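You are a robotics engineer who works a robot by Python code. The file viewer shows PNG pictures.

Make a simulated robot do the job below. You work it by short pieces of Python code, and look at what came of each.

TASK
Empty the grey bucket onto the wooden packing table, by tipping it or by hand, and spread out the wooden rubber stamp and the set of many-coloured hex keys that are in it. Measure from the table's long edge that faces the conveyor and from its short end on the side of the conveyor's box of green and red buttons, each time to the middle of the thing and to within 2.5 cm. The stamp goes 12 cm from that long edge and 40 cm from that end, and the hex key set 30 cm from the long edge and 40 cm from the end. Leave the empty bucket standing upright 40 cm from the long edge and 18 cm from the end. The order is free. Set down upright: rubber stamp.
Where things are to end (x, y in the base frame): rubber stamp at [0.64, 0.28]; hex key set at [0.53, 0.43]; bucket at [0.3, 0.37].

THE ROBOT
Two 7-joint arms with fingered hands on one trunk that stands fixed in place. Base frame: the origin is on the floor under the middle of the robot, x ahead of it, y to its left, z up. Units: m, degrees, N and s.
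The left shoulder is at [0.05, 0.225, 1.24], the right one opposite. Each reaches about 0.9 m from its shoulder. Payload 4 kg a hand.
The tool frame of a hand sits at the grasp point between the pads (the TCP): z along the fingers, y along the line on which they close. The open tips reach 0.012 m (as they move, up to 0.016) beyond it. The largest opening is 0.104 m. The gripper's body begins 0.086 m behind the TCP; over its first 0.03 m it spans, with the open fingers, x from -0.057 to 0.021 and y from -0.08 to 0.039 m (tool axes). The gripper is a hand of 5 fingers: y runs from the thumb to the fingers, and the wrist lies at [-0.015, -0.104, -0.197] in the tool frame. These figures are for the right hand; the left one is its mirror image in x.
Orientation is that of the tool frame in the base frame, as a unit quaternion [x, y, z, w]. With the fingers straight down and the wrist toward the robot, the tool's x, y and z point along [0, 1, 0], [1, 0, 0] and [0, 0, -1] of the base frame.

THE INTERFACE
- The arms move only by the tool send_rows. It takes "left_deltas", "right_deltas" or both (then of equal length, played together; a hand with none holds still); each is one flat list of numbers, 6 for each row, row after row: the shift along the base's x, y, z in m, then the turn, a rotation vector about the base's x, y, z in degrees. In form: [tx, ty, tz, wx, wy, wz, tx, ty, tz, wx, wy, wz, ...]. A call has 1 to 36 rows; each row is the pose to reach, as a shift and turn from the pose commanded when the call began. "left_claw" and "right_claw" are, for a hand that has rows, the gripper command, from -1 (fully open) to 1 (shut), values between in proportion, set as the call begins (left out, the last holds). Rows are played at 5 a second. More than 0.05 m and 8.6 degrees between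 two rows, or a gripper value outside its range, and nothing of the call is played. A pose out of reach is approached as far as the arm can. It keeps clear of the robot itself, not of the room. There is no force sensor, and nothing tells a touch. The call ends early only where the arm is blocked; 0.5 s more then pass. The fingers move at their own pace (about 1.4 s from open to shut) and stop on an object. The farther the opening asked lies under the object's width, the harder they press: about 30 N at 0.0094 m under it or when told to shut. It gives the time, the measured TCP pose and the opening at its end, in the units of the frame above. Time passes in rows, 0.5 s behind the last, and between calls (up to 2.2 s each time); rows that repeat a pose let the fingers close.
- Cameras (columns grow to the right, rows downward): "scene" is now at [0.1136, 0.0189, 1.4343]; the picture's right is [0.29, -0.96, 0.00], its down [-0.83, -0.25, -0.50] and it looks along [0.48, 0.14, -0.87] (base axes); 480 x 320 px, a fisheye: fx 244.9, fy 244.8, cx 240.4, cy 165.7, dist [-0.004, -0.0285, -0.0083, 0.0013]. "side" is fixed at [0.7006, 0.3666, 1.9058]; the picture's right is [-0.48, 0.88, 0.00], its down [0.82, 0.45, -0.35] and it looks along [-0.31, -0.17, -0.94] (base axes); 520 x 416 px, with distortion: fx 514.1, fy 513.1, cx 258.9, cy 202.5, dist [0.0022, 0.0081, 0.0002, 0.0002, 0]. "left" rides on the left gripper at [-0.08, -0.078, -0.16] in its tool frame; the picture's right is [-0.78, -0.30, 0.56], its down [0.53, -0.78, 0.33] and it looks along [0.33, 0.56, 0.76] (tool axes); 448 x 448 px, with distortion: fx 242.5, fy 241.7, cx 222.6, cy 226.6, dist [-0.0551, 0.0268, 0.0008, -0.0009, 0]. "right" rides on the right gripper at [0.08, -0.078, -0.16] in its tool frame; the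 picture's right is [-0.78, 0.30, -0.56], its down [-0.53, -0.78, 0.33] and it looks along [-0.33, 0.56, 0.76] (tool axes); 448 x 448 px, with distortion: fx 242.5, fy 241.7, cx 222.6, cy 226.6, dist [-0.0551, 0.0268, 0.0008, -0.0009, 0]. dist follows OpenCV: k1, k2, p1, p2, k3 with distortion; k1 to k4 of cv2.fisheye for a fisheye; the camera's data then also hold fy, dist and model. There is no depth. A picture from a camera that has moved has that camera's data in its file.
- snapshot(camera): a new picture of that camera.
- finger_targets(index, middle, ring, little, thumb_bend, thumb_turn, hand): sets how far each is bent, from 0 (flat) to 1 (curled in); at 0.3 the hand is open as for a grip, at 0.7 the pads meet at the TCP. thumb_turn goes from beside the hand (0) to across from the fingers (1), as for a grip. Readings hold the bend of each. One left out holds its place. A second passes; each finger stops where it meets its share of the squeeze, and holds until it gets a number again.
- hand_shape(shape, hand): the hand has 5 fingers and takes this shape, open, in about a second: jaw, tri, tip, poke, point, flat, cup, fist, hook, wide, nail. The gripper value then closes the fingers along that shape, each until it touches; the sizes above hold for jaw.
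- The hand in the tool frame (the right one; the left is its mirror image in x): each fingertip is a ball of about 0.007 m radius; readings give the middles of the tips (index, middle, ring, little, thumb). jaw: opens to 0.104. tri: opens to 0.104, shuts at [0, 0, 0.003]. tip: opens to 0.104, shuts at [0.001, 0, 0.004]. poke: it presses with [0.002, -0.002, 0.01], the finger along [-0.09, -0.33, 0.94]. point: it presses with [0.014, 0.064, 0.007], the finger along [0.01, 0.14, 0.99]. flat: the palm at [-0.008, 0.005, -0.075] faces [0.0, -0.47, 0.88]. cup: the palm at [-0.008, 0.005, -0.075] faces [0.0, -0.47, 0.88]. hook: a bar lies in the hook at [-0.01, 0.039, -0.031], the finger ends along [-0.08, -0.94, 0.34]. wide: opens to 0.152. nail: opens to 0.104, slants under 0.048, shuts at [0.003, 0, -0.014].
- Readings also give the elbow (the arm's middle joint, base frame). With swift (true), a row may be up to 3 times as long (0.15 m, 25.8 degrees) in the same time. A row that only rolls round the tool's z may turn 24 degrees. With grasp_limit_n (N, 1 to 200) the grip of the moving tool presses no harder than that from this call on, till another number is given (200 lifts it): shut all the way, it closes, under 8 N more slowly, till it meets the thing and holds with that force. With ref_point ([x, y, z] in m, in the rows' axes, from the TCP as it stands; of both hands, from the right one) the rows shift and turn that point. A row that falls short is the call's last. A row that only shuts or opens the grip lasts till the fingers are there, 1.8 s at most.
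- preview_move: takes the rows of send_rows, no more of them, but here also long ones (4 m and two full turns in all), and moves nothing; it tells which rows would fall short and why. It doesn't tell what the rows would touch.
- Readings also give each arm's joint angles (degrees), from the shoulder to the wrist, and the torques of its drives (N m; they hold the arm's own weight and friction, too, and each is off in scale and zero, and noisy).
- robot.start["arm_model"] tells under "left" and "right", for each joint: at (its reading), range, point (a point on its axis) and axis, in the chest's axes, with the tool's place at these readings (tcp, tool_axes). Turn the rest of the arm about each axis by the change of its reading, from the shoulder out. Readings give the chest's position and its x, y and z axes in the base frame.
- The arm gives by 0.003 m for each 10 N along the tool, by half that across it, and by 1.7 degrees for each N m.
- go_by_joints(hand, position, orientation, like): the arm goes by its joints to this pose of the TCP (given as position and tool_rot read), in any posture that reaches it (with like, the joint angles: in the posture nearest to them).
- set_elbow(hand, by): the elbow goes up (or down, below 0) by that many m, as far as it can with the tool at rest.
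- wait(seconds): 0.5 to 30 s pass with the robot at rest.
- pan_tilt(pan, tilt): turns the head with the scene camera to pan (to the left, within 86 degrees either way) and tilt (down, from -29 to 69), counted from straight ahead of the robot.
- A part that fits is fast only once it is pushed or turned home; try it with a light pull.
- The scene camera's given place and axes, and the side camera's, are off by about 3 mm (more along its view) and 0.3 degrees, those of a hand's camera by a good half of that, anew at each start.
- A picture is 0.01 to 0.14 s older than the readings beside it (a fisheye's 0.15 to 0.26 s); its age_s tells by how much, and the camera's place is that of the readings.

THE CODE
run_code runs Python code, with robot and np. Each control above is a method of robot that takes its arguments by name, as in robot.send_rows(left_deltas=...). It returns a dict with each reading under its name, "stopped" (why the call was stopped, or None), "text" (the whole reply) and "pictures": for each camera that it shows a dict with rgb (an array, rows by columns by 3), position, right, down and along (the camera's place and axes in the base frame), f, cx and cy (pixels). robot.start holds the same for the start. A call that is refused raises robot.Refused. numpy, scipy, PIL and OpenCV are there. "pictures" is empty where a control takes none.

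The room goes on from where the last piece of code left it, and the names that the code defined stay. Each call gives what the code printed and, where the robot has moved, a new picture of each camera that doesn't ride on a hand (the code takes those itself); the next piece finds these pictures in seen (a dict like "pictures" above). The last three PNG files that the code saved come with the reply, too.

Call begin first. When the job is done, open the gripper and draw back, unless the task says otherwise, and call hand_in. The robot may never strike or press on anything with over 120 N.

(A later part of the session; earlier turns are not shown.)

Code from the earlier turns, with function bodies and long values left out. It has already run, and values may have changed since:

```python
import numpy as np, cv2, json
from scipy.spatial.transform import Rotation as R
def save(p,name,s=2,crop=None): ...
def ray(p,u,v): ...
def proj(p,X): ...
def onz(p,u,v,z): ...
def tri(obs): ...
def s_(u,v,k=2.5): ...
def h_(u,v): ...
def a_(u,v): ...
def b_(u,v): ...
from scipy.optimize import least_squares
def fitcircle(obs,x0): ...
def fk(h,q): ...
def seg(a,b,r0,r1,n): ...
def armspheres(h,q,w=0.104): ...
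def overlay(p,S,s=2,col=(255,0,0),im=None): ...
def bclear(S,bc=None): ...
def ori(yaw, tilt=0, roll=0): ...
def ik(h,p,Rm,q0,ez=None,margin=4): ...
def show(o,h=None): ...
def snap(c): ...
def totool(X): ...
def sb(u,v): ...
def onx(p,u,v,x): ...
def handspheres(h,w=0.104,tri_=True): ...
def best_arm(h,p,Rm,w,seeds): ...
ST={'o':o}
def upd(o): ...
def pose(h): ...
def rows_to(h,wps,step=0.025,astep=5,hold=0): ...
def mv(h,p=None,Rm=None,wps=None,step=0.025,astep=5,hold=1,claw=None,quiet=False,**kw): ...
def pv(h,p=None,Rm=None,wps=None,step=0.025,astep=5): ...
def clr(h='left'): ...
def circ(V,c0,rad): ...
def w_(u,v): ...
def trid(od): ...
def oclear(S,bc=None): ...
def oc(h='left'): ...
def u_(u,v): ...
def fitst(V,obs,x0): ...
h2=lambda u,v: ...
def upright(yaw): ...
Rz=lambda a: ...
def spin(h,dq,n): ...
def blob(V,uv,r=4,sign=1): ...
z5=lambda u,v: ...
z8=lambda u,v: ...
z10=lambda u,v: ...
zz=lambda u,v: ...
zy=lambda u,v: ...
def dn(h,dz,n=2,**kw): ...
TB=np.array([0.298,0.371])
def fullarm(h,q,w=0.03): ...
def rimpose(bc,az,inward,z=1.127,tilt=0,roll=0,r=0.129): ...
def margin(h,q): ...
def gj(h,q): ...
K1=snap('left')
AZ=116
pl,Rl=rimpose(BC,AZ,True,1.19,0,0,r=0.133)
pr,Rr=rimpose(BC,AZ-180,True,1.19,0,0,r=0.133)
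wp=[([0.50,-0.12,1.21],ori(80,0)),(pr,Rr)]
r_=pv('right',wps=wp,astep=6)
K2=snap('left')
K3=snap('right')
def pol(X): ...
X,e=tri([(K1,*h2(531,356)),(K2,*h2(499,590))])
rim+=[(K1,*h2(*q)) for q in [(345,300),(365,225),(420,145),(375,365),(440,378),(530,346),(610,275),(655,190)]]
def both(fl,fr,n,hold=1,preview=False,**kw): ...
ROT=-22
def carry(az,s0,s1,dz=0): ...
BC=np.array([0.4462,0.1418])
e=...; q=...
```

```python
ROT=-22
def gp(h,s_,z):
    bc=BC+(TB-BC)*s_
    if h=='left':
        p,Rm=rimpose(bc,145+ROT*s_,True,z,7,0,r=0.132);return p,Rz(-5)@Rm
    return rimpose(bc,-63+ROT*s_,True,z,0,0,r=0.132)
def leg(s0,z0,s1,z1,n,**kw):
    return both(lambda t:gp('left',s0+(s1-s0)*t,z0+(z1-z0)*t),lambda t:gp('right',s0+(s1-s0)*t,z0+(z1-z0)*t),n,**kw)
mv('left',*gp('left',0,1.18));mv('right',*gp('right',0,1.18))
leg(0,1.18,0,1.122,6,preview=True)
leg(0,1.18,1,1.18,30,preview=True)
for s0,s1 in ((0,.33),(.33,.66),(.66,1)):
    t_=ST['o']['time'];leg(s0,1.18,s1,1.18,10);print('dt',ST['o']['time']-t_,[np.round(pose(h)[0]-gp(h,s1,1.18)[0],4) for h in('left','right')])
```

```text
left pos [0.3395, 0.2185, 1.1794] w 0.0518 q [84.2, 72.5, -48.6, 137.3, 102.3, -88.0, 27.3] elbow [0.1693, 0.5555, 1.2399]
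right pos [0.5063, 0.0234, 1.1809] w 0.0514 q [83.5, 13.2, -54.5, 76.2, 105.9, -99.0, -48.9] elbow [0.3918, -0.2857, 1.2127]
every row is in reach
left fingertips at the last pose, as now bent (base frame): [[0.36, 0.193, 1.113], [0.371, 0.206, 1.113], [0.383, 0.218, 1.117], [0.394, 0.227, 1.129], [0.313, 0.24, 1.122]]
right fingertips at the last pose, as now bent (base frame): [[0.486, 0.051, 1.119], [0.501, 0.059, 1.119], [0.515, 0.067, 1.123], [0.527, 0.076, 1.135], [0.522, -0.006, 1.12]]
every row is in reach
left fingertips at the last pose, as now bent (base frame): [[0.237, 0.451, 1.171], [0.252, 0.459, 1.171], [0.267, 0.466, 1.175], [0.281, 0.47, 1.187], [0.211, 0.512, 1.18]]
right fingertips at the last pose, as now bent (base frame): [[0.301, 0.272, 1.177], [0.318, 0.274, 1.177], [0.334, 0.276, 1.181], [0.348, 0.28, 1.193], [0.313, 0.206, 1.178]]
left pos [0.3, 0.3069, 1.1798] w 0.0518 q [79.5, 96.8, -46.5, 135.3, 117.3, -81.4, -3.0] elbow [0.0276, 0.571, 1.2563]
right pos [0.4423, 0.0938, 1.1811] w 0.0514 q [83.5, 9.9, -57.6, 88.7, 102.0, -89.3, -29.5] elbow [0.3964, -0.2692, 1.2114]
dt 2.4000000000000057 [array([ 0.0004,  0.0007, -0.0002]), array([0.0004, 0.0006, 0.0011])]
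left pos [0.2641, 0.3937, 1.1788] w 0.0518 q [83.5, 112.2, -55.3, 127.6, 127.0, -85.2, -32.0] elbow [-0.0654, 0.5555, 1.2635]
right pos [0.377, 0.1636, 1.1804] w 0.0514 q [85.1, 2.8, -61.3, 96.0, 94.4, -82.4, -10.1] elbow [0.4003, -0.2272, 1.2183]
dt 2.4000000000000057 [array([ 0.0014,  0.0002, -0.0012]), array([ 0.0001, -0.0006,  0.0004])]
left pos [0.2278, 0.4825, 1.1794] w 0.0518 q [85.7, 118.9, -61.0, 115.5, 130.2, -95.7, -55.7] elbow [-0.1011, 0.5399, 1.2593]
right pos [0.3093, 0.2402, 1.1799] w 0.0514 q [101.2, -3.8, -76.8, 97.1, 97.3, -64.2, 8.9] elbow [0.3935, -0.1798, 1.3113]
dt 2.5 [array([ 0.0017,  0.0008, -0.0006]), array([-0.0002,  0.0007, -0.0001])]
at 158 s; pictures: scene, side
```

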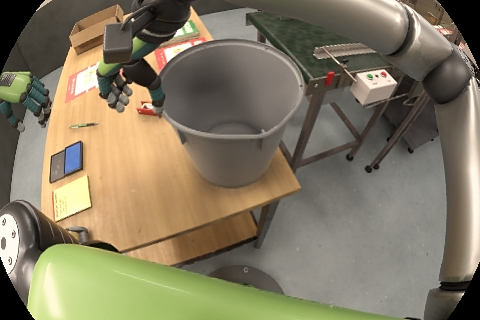

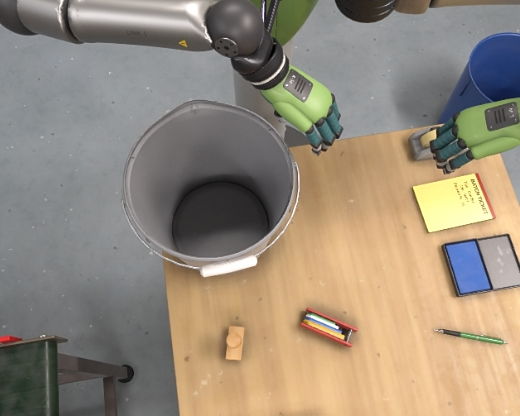

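```python
leg(1,1.18,0,1.18,26)
mv('left',*gp('left',0,1.18),quiet=True);mv('right',*gp('right',0,1.18),quiet=True)
leg(0,1.18,0,1.12,8)
K4=snap('left');K5=snap('right');save(np.hstack([K4['rgb'][120:400,100:380],K5['rgb'][120:400,70:350]]),'a.png',3)
```

```text
left pos [0.3389, 0.2184, 1.1793] w 0.0518 q [84.2, 72.0, -48.5, 137.3, 102.2, -88.7, 27.6] elbow [0.1721, 0.5533, 1.241]
right pos [0.5064, 0.0252, 1.1807] w 0.0514 q [93.2, 18.1, -71.1, 76.2, 119.2, -88.8, -53.5] elbow [0.3887, -0.3155, 1.2649]
left pos [0.3385, 0.2167, 1.1201] w 0.0518 q [75.5, 76.5, -52.3, 142.2, 93.7, -80.1, 26.3] elbow [0.1475, 0.563, 1.2279]
right pos [0.5063, 0.0239, 1.1211] w 0.0514 q [88.1, 20.1, -73.8, 80.1, 116.2, -83.9, -55.2] elbow [0.3843, -0.3281, 1.235]
at 167 s; pictures: scene, side, a.png
```

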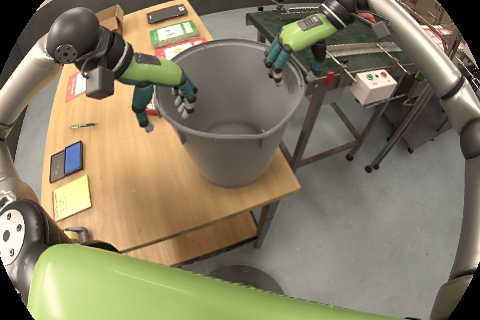

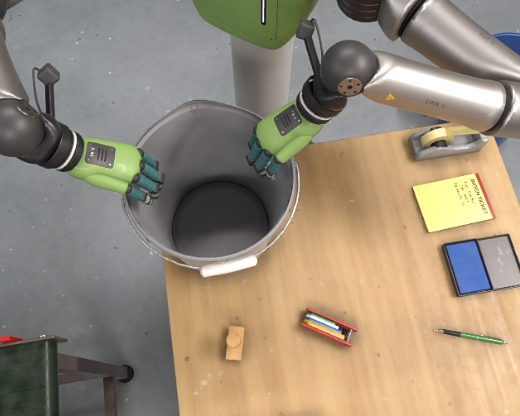

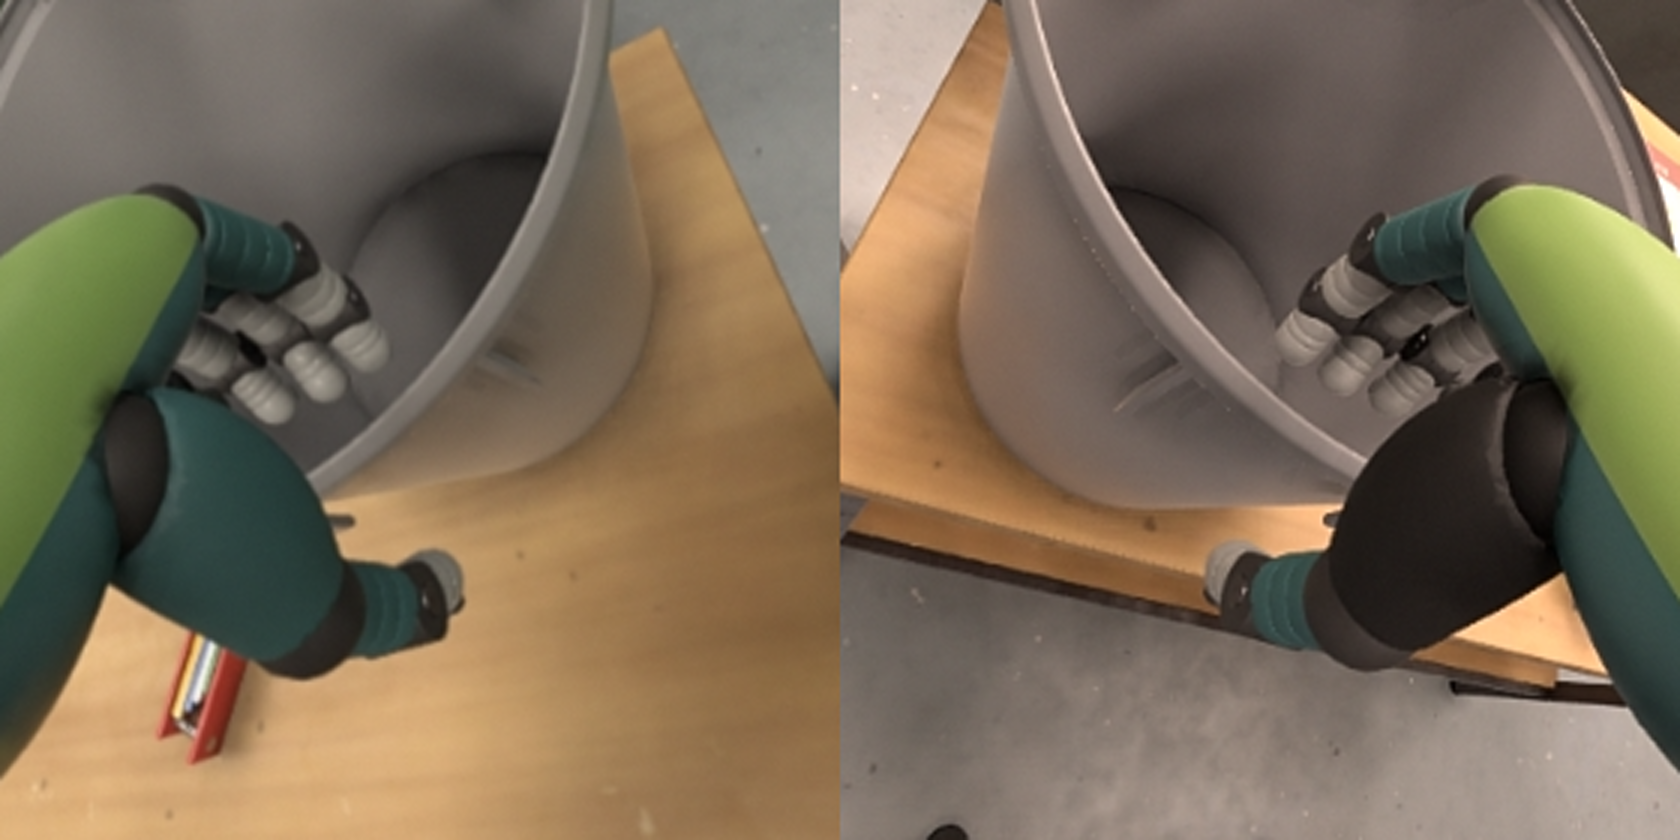

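```python
Z=[0.]*6
o=upd(robot.send_rows(left_deltas=Z*2,right_deltas=Z*2,left_claw=0.55,right_claw=0.55));show(o)
o=upd(robot.send_rows(left_deltas=Z*5,right_deltas=Z*5,left_claw=1,right_claw=1,grasp_limit_n=18));show(o)
for h in('left','right'):print(o[h+'_fingertips'],o[h+'_joint torques'])
K6=snap('left');K7=snap('right');save(np.hstack([K6['rgb'][120:400,100:380],K7['rgb'][120:400,70:350]]),'a.png',3)
```

```text
left pos [0.3385, 0.2168, 1.12] w 0.0219 q [75.5, 76.5, -52.3, 142.2, 93.7, -80.1, 26.3] elbow [0.1475, 0.563, 1.2279]
right pos [0.5063, 0.024, 1.1213] w 0.0208 q [88.1, 20.1, -73.8, 80.1, 116.2, -83.9, -55.2] elbow [0.3843, -0.3281, 1.235]
left pos [0.3383, 0.2158, 1.1199] w 0.0041 q [75.2, 76.7, -52.3, 142.3, 93.5, -79.3, 25.9] elbow [0.1468, 0.5631, 1.2288]
right pos [0.5055, 0.026, 1.119] w 0.0009 q [87.9, 20.0, -73.7, 79.9, 116.3, -83.8, -55.5] elbow [0.3862, -0.3275, 1.2359]
[[-0.0065, 0.0095, 0.0036], [0.0108, 0.0096, 0.0047], [0.0269, 0.0086, -0.0003], [0.043, 0.0083, -0.0121], [-0.0004, -0.0058, 0.0021]] [5.71, 3.84, 6.48, -1.8, 0.05, -0.41, 0.12]
[[0.0074, 0.0064, 0.0036], [-0.011, 0.008, 0.0036], [-0.0276, 0.0089, -0.0002], [-0.0419, 0.0143, -0.0137], [0.0002, -0.0064, 0.0023]] [19.78, 2.04, 7.24, 0.36, -0.27, -0.15, -0.12]
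at 171 s; pictures: scene, side, a.png
```

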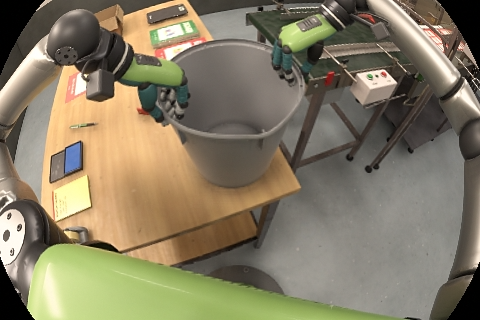

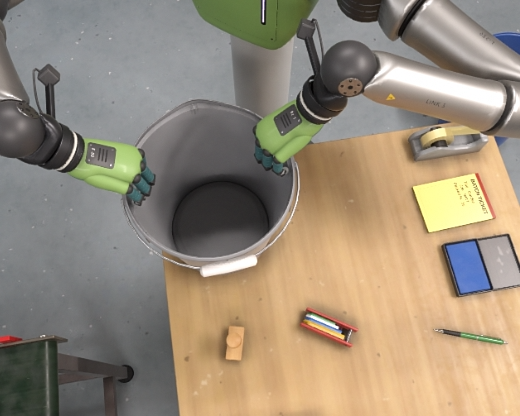

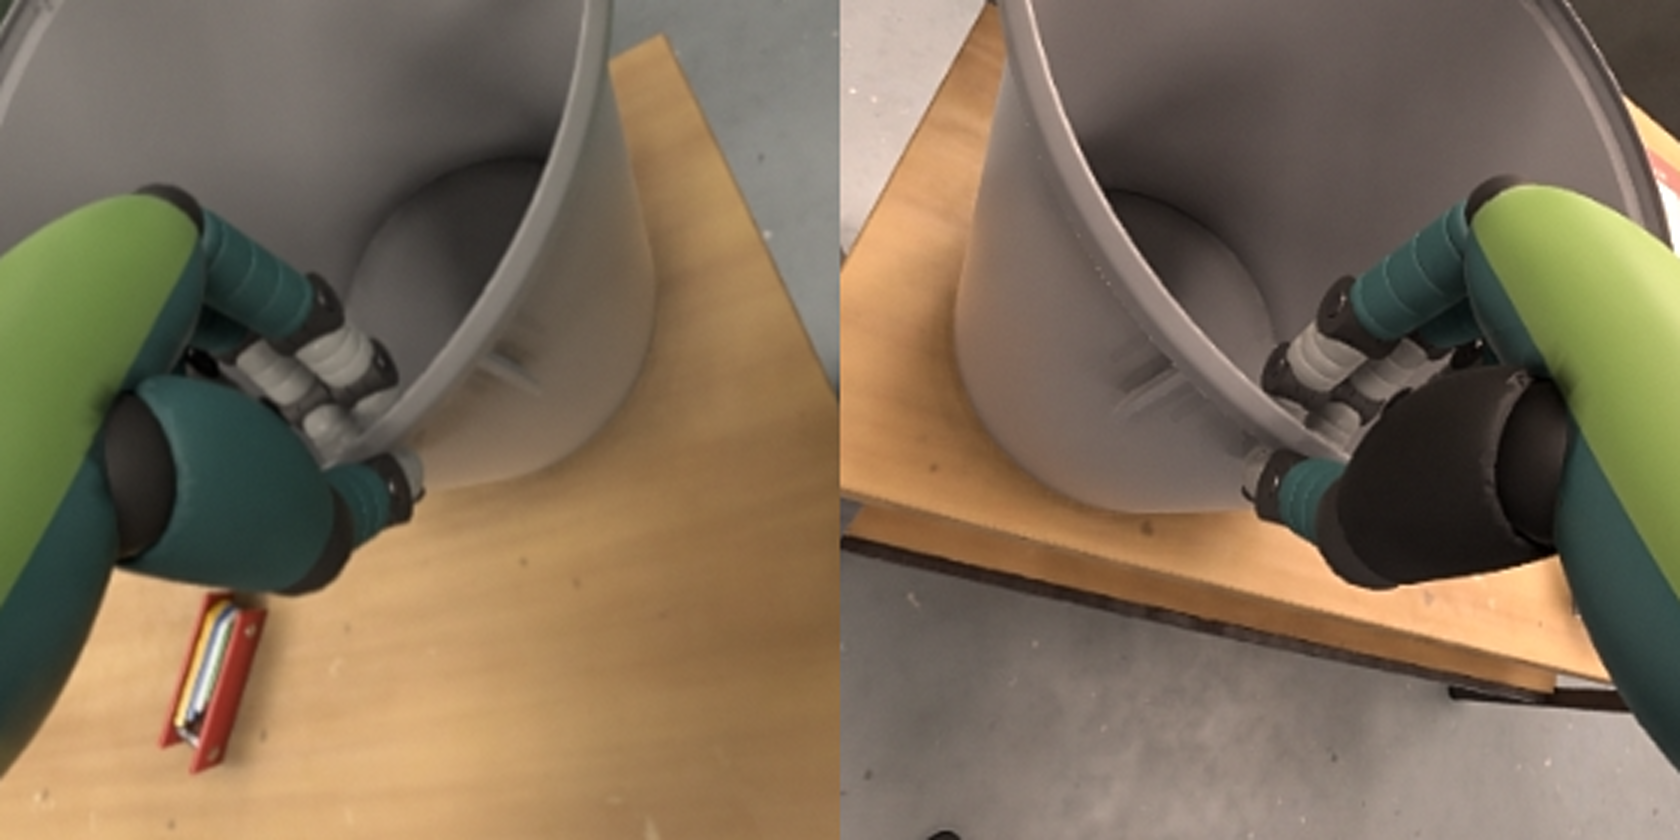

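```python
o=leg(0,1.12,0,1.145,6,hold=3)
for h in('left','right'):print(o[h+'_fingertips'],o[h+'_joint torques'])
K8=snap('left');K9=snap('right');save(np.hstack([K8['rgb'][120:400,100:380],K9['rgb'][120:400,70:350]]),'a.png',3)
```

```text
left pos [0.3388, 0.216, 1.1434] w 0.0041 q [78.4, 75.0, -50.0, 140.4, 97.5, -83.0, 26.4] elbow [0.1539, 0.5576, 1.23]
right pos [0.5045, 0.0249, 1.1431] w 0.0016 q [89.7, 19.3, -72.4, 78.9, 117.3, -86.0, -54.3] elbow [0.3884, -0.3225, 1.2442]
[[-0.0065, 0.0095, 0.0036], [0.0108, 0.0096, 0.0047], [0.0283, 0.0079, -0.0001], [0.043, 0.0083, -0.0121], [-0.0007, -0.0053, 0.0013]] [6.33, 2.61, 6.46, -2.36, -0.19, -0.38, 0.0]
[[0.0074, 0.0064, 0.0036], [-0.011, 0.008, 0.0036], [-0.0276, 0.0089, -0.0002], [-0.0419, 0.0143, -0.0137], [0.0002, -0.0064, 0.0023]] [22.12, 1.86, 8.21, 0.54, -0.06, 0.3, -0.16]
at 173 s; pictures: scene, side, a.png
```

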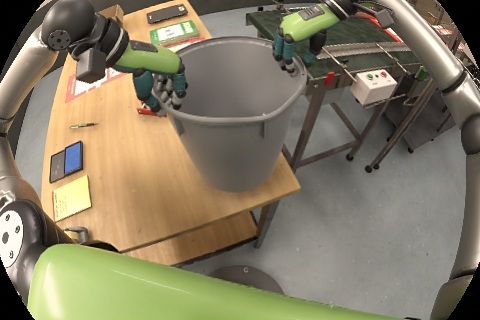

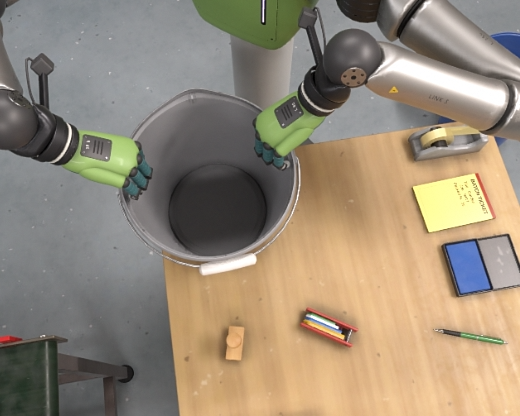

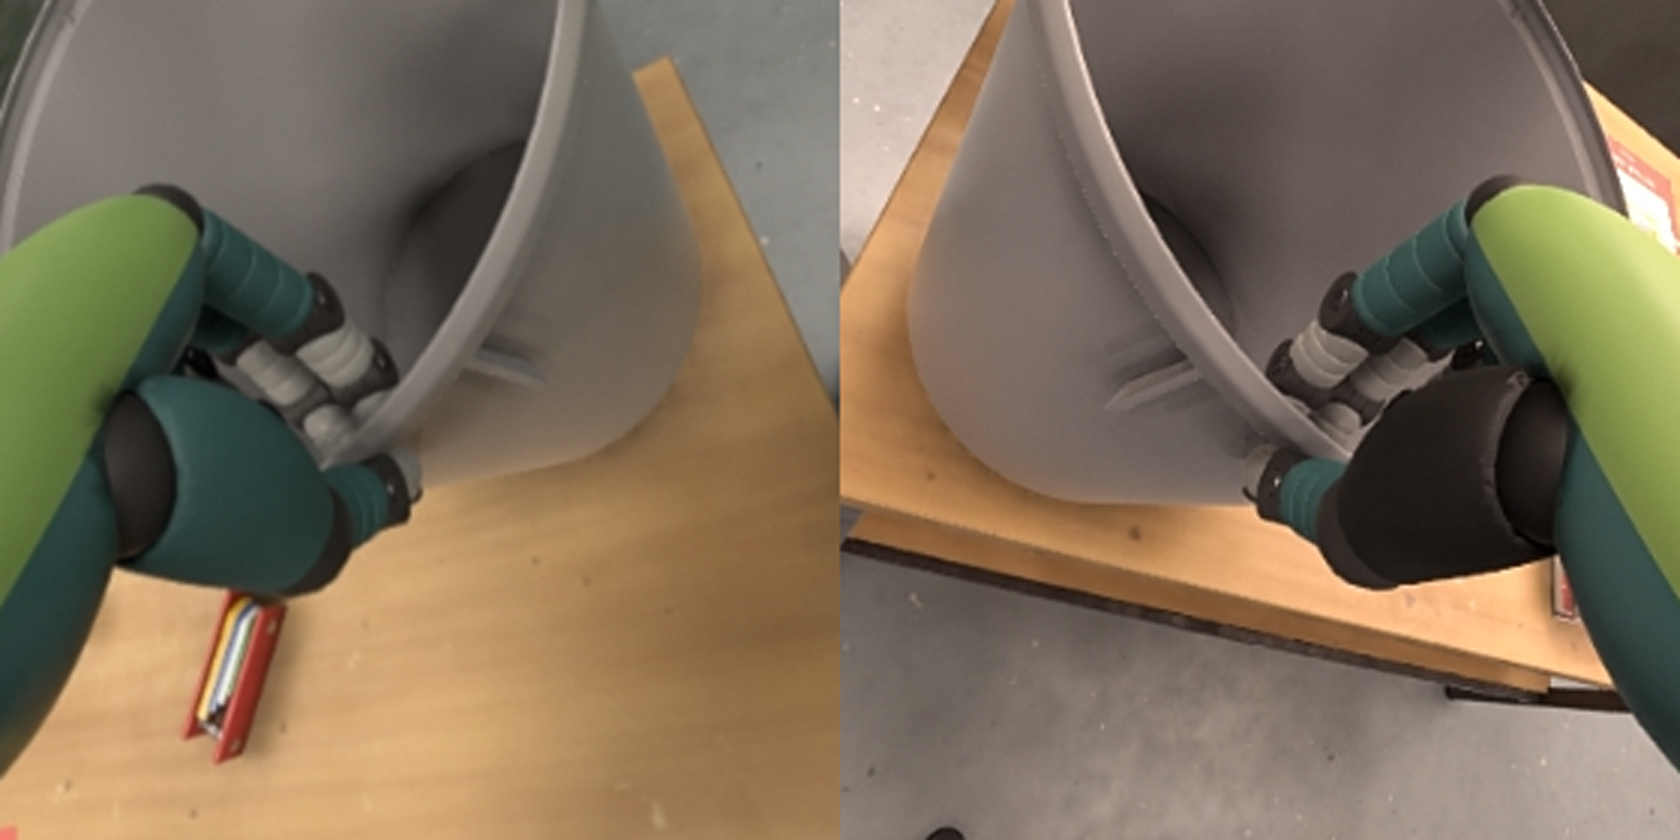

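```python
o=leg(0,1.145,0,1.162,4,hold=1,left_claw=1,right_claw=1,grasp_limit_n=26)
o=leg(0,1.162,0.5,1.162,18,hold=1)
M1=snap('side')
if not o['stopped']: o=leg(0.5,1.162,1,1.162,18,hold=3)
for h in('left','right'):print(o[h+'_fingertips'],o[h+'_joint torques'])
M2=snap('side');save(M2,'b.png',2.5)
K8=snap('left');K9=snap('right');save(np.hstack([K8['rgb'],K9['rgb']]),'a.png',2)
```

```text
left pos [0.338, 0.2165, 1.1616] w 0.0034 q [80.5, 74.0, -48.4, 139.3, 100.0, -85.1, 26.6] elbow [0.1621, 0.5571, 1.2339]
right pos [0.5059, 0.025, 1.1595] w 0.001 q [91.1, 18.6, -71.4, 77.6, 118.1, -87.4, -53.7] elbow [0.3894, -0.3196, 1.2526]
left pos [0.2813, 0.3501, 1.1622] w 0.0028 q [79.9, 108.2, -53.8, 133.6, 122.6, -78.0, -20.9] elbow [-0.0419, 0.5651, 1.2683]
right pos [0.4078, 0.1285, 1.1608] w 0.0002 q [94.4, 12.4, -75.7, 94.3, 110.3, -70.5, -23.6] elbow [0.3947, -0.2797, 1.2737]
left pos [0.2258, 0.4814, 1.161] w 0.0029 q [83.5, 120.9, -63.2, 117.0, 130.1, -91.9, -58.4] elbow [-0.1107, 0.5344, 1.2672]
right pos [0.3092, 0.2392, 1.1597] w 0.0003 q [107.3, -2.4, -85.5, 98.5, 103.2, -54.0, 7.9] elbow [0.384, -0.1887, 1.3472]
[[-0.0102, 0.0095, 0.0036], [0.0106, 0.0089, 0.0035], [0.0273, 0.0076, -0.0009], [0.0426, 0.0059, -0.013], [-0.0032, -0.0048, 0.0025]] [-0.54, 2.99, 8.53, -2.64, -0.44, -0.12, -0.01]
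[[0.005, 0.0054, 0.0039], [-0.0122, 0.0068, 0.0037], [-0.0278, 0.0096, 0.0006], [-0.0419, 0.0143, -0.0137], [0.0, -0.0068, 0.002]] [16.07, 5.04, 7.93, -2.11, -0.47, -0.03, -0.26]
at 182 s; pictures: scene, side, b.png, a.png
```

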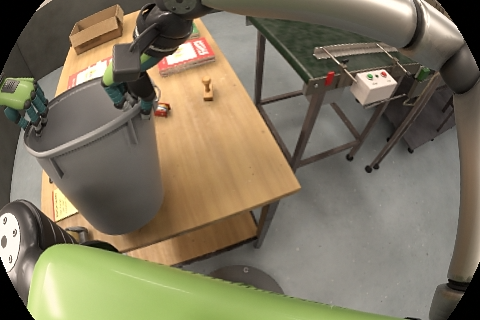

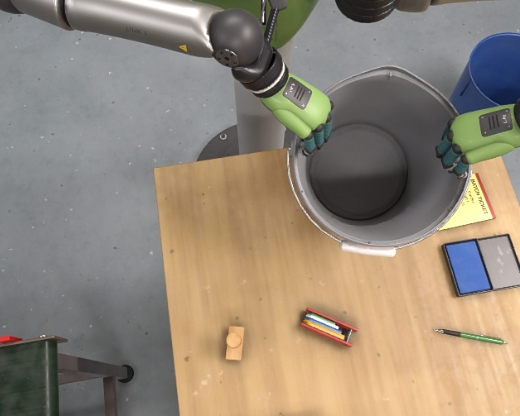

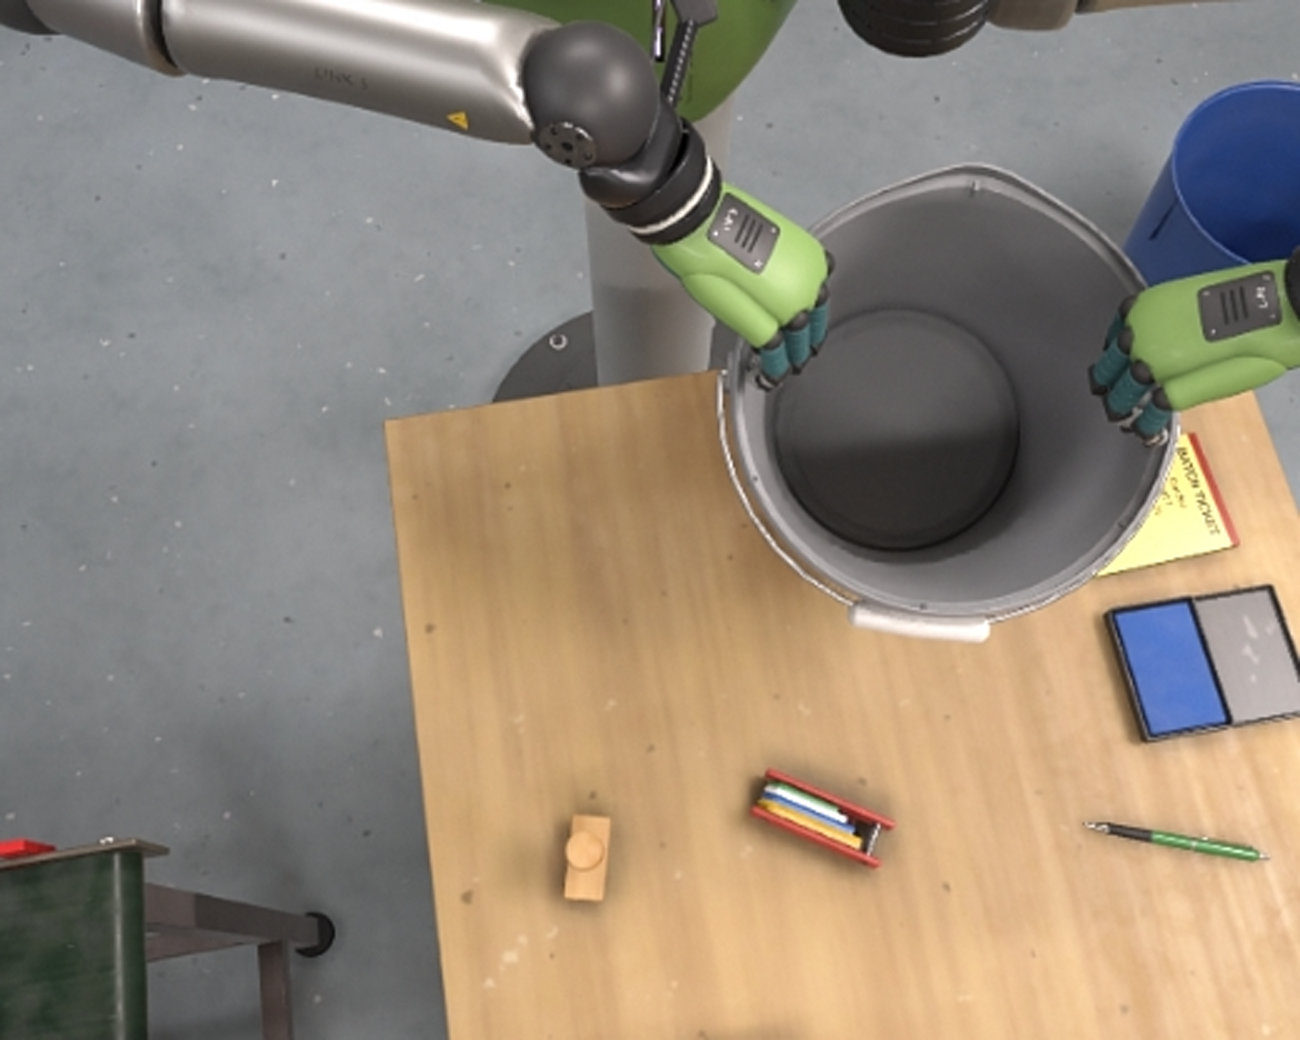

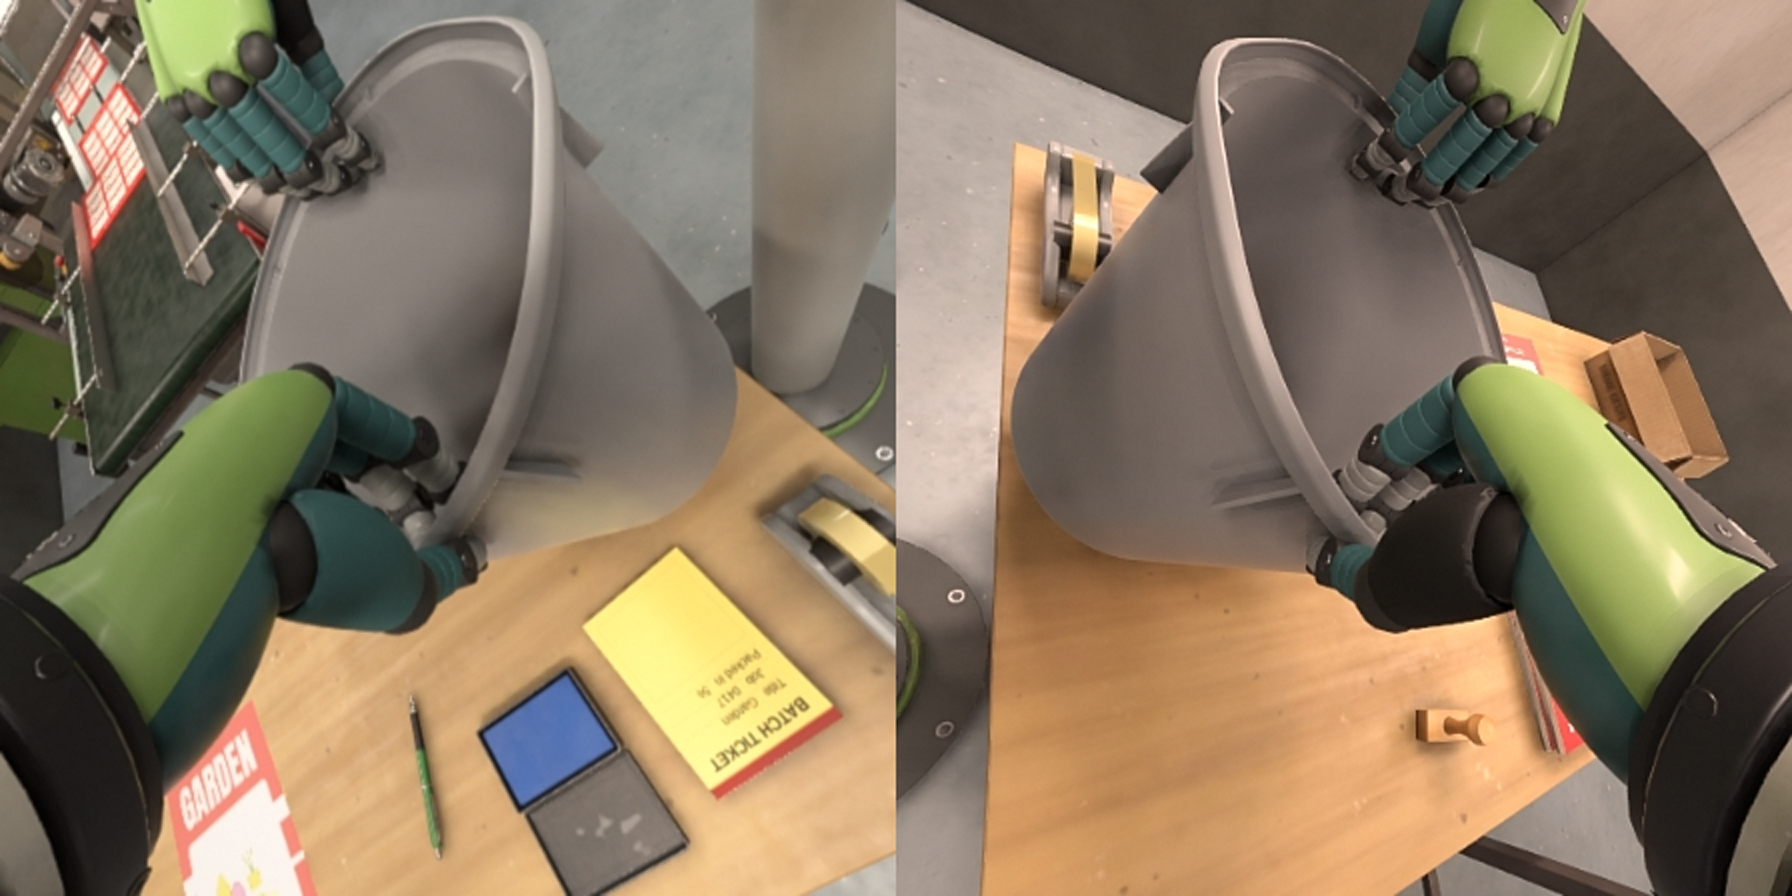

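```python
gL=gp('left',1,1.162)[0];gR=gp('right',1,1.162)[0];axg=(gL-gR)/np.linalg.norm(gL-gR);gm=(gL+gR)/2
fwd=np.cross(axg,[0,0,1]);print('fwd',fwd,gm)
def circ_res(obs,c,n,rad):
    e=[]
    for V,u,v in obs:
        o_,d=ray(V,u,v);X=o_+d*((c-o_)@n)/(d@n);e.append(np.linalg.norm(X-c)-rad)
    return e
def fitb(flo,rimo,x0):
    def f(x):
        n=np.array([x[3],x[4],np.sqrt(1-x[3]**2-x[4]**2)]);c=x[:3]
        return circ_res(flo,c+n*0.007,n,0.0995)+circ_res(rimo,c+n*0.2625,n,0.1395)
    s=least_squares(f,x0);return s.x,np.round(s.fun,3)
flo=[(M2,*s_(*q)) for q in [(776,430),(800,500),(850,540),(900,549),(970,525),(1010,470),(1019,420),(995,355),(950,320),(890,308)]]
rimo=[(M2,*s_(*q)) for q in [(728,400),(738,460),(790,550),(850,595),(1030,605),(1100,565),(1160,490),(1140,272),(825,222)]]
rimo+=[(K8,*h2(*q)) for q in [(242,370),(252,290),(285,200)]]+[(K9,*h2(*q)) for q in [(1502-896,350),(1480-896,260)]]
xb,e=fitb(flo,rimo,np.array([0.24,0.35,0.93,0.2,0.07]));print(xb,e,np.degrees(np.arcsin(np.hypot(xb[3],xb[4]))),np.degrees(np.arctan2(xb[4],xb[3])))
nb=np.array([xb[3],xb[4],np.sqrt(1-xb[3]**2-xb[4]**2)]);dlow=fwd-(fwd@nb)*nb;dlow/=np.linalg.norm(dlow)
edge=xb[:3]+0.101*dlow;print('low edge',edge,'wanted',np.r_[TB,0.882]+0.101*fwd)
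print('table corner',onz(M2,*s_(385,421),0.882))
```

```text
fwd [ 0.9455  0.3256 -0.    ] [0.2678 0.3606 1.162 ]
[0.2183 0.343  0.9291 0.3277 0.0877] [ 0.003  0.002  0.001 -0.001 -0.003 -0.005 -0.004 -0.002 -0.001  0.002
 -0.001 -0.002 -0.001 -0.     0.     0.     0.002  0.    -0.004 -0.004
  0.006 -0.006 -0.006  0.01 ] 19.831604216770348 14.978234029089116
low edge [0.3079 0.3748 0.8949] wanted [0.3935 0.4039 0.882 ]
table corner [ 0.4014 -0.0569  0.882 ]
at 182 s; pictures: none, as the robot has not moved
```

```python
def arc(th):
    t=np.radians(th);return 0.132-(0.132*np.cos(t)-0.235*np.sin(t)),(0.132*np.sin(t)+0.235*np.cos(t))-0.235
def gq(h,f,z): p,Rm=gp(h,1,z);return p+f*fwd,Rm
def leg2(fz,n,**kw): return both(lambda t:gq('left',*fz(t)),lambda t:gq('right',*fz(t)),n,**kw)
F0=0.086
leg2(lambda t:(F0*t,1.162),12,preview=True)
o=leg2(lambda t:(F0*t,1.162),12,hold=4)
N1=snap('side');save(N1,'b.png',2.5)
print(arc(19))
```

```text
every row is in reach
left fingertips at the last pose, as now bent (base frame): [[0.302, 0.497, 1.157], [0.32, 0.507, 1.158], [0.334, 0.516, 1.162], [0.349, 0.523, 1.174], [0.303, 0.513, 1.161]]
right fingertips at the last pose, as now bent (base frame): [[0.385, 0.272, 1.158], [0.402, 0.275, 1.159], [0.418, 0.278, 1.161], [0.431, 0.284, 1.175], [0.391, 0.26, 1.16]]
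left pos [0.3079, 0.5083, 1.161] w 0.003 q [79.0, 106.7, -60.2, 104.1, 125.0, -92.3, -57.7] elbow [-0.0313, 0.5647, 1.2662]
right pos [0.3901, 0.2678, 1.1615] w 0.0003 q [103.1, -7.0, -84.6, 80.0, 107.3, -58.9, -8.2] elbow [0.3877, -0.1628, 1.3204]
(np.float64(0.08370006431832198), np.float64(0.030171861654184173))
at 186 s; pictures: scene, side, b.png
```

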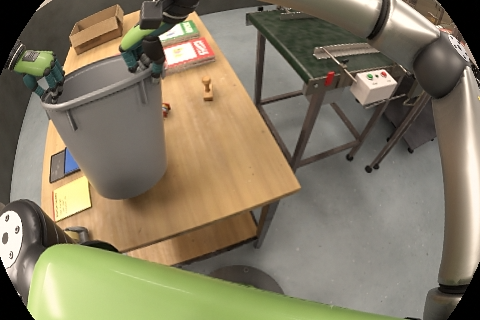

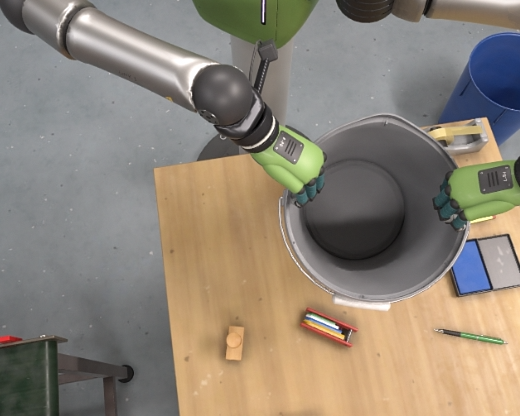

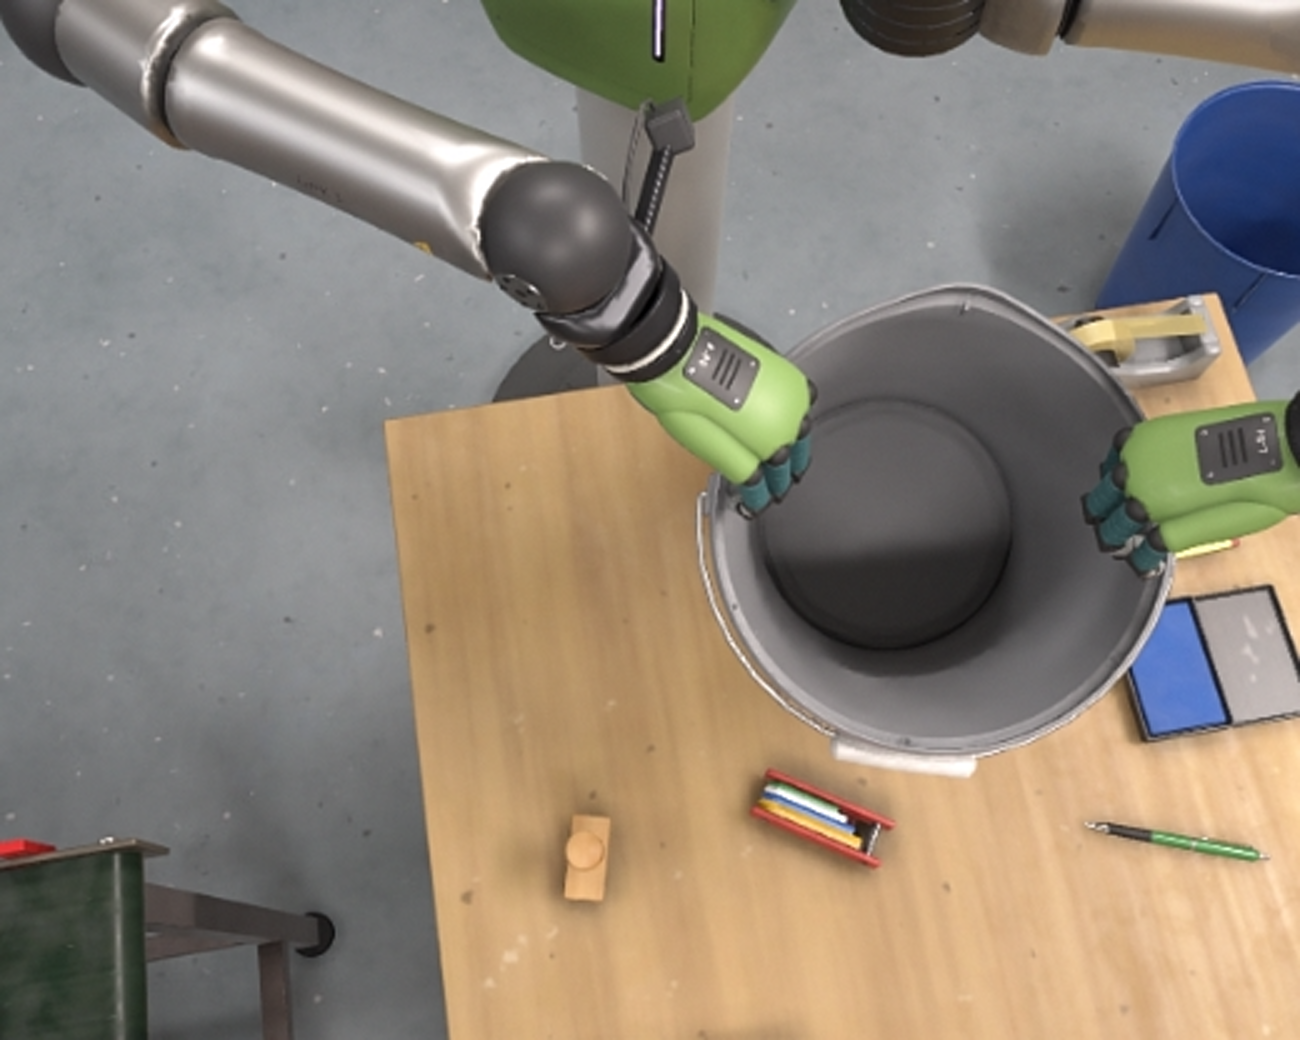

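```python
o=leg2(lambda t:(F0,1.162+(1.149-1.162)*t),5,hold=1)
for h in('left','right'):print(o[h+'_joint torques'])
def path(th): f,z=arc(th);return f*F0/arc(19)[0],1.119+z
o=leg2(lambda t:path(19-11*t),12,hold=2)
for h in('left','right'):print(o[h+'_joint torques'])
N2=snap('side');save(N2,'b.png',2.5)
```

```text
left pos [0.3082, 0.5083, 1.1504] w 0.003 q [78.6, 107.5, -61.9, 104.8, 124.9, -90.4, -58.8] elbow [-0.0357, 0.5639, 1.2695]
right pos [0.3904, 0.2685, 1.1504] w 0.0007 q [102.0, -6.9, -85.2, 80.6, 106.2, -58.0, -7.9] elbow [0.3879, -0.1633, 1.3147]
[1.45, 4.3, 7.06, -1.64, -0.71, -0.14, -0.06]
[16.32, 3.03, 5.76, -1.4, -0.72, -0.24, -0.25]
left pos [0.2601, 0.4917, 1.139] w 0.0036 q [82.0, 117.0, -66.8, 114.2, 126.8, -87.1, -60.9] elbow [-0.0884, 0.5476, 1.2659]
right pos [0.3426, 0.2514, 1.1372] w 0.001 q [103.7, -3.8, -87.4, 93.0, 101.8, -53.4, 2.5] elbow [0.387, -0.1787, 1.3215]
[-0.82, 2.96, 5.5, -1.71, -0.62, -0.6, 0.33]
[15.13, 3.31, 5.39, -0.82, -0.13, -0.67, 0.03]
at 190 s; pictures: scene, side, b.png
```

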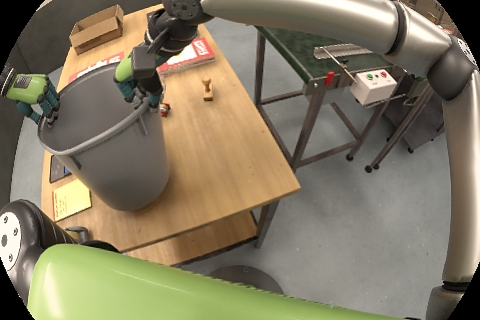

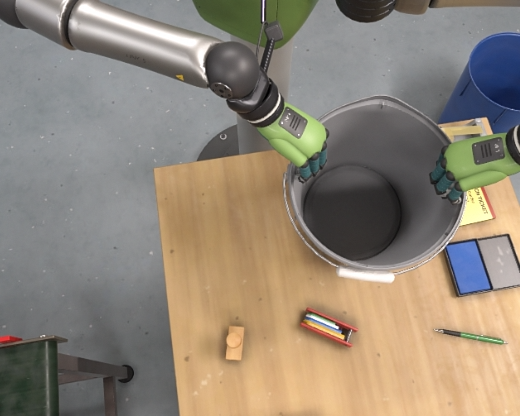

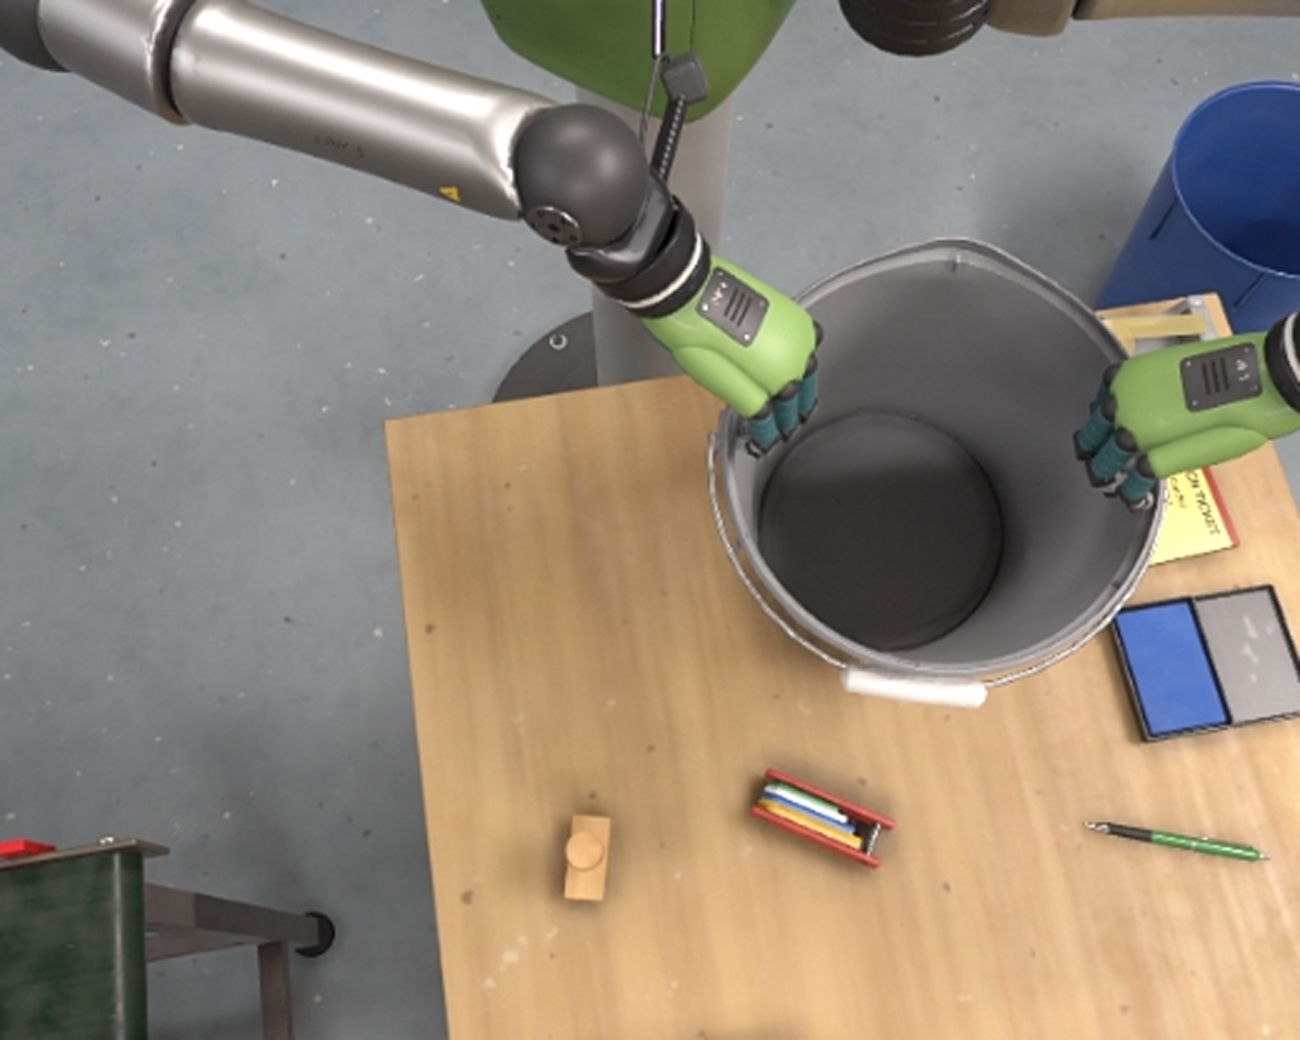

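```python
o=leg2(lambda t:path(8-8*t),10,hold=2)
for h in('left','right'):print(o[h+'_joint torques'])
N3=snap('side');save(N3,'b.png',2.5)
K10=snap('left');K11=snap('right');save(np.hstack([K10['rgb'][120:400,100:380],K11['rgb'][120:400,70:350]]),'a.png',3)
```

```text
left pos [0.2263, 0.4797, 1.1241] w 0.003 q [83.7, 124.2, -70.2, 120.3, 127.6, -84.6, -64.0] elbow [-0.1253, 0.5248, 1.267]
right pos [0.3091, 0.2402, 1.1222] w 0.0012 q [105.0, -2.5, -89.7, 100.8, 97.7, -49.7, 10.3] elbow [0.3877, -0.1891, 1.33]
[-3.66, 1.5, 2.8, -2.21, -1.34, -0.43, 0.68]
[14.03, 3.47, 4.73, -0.6, 0.16, -1.21, -0.01]
at 193 s; pictures: scene, side, b.png, a.png
```

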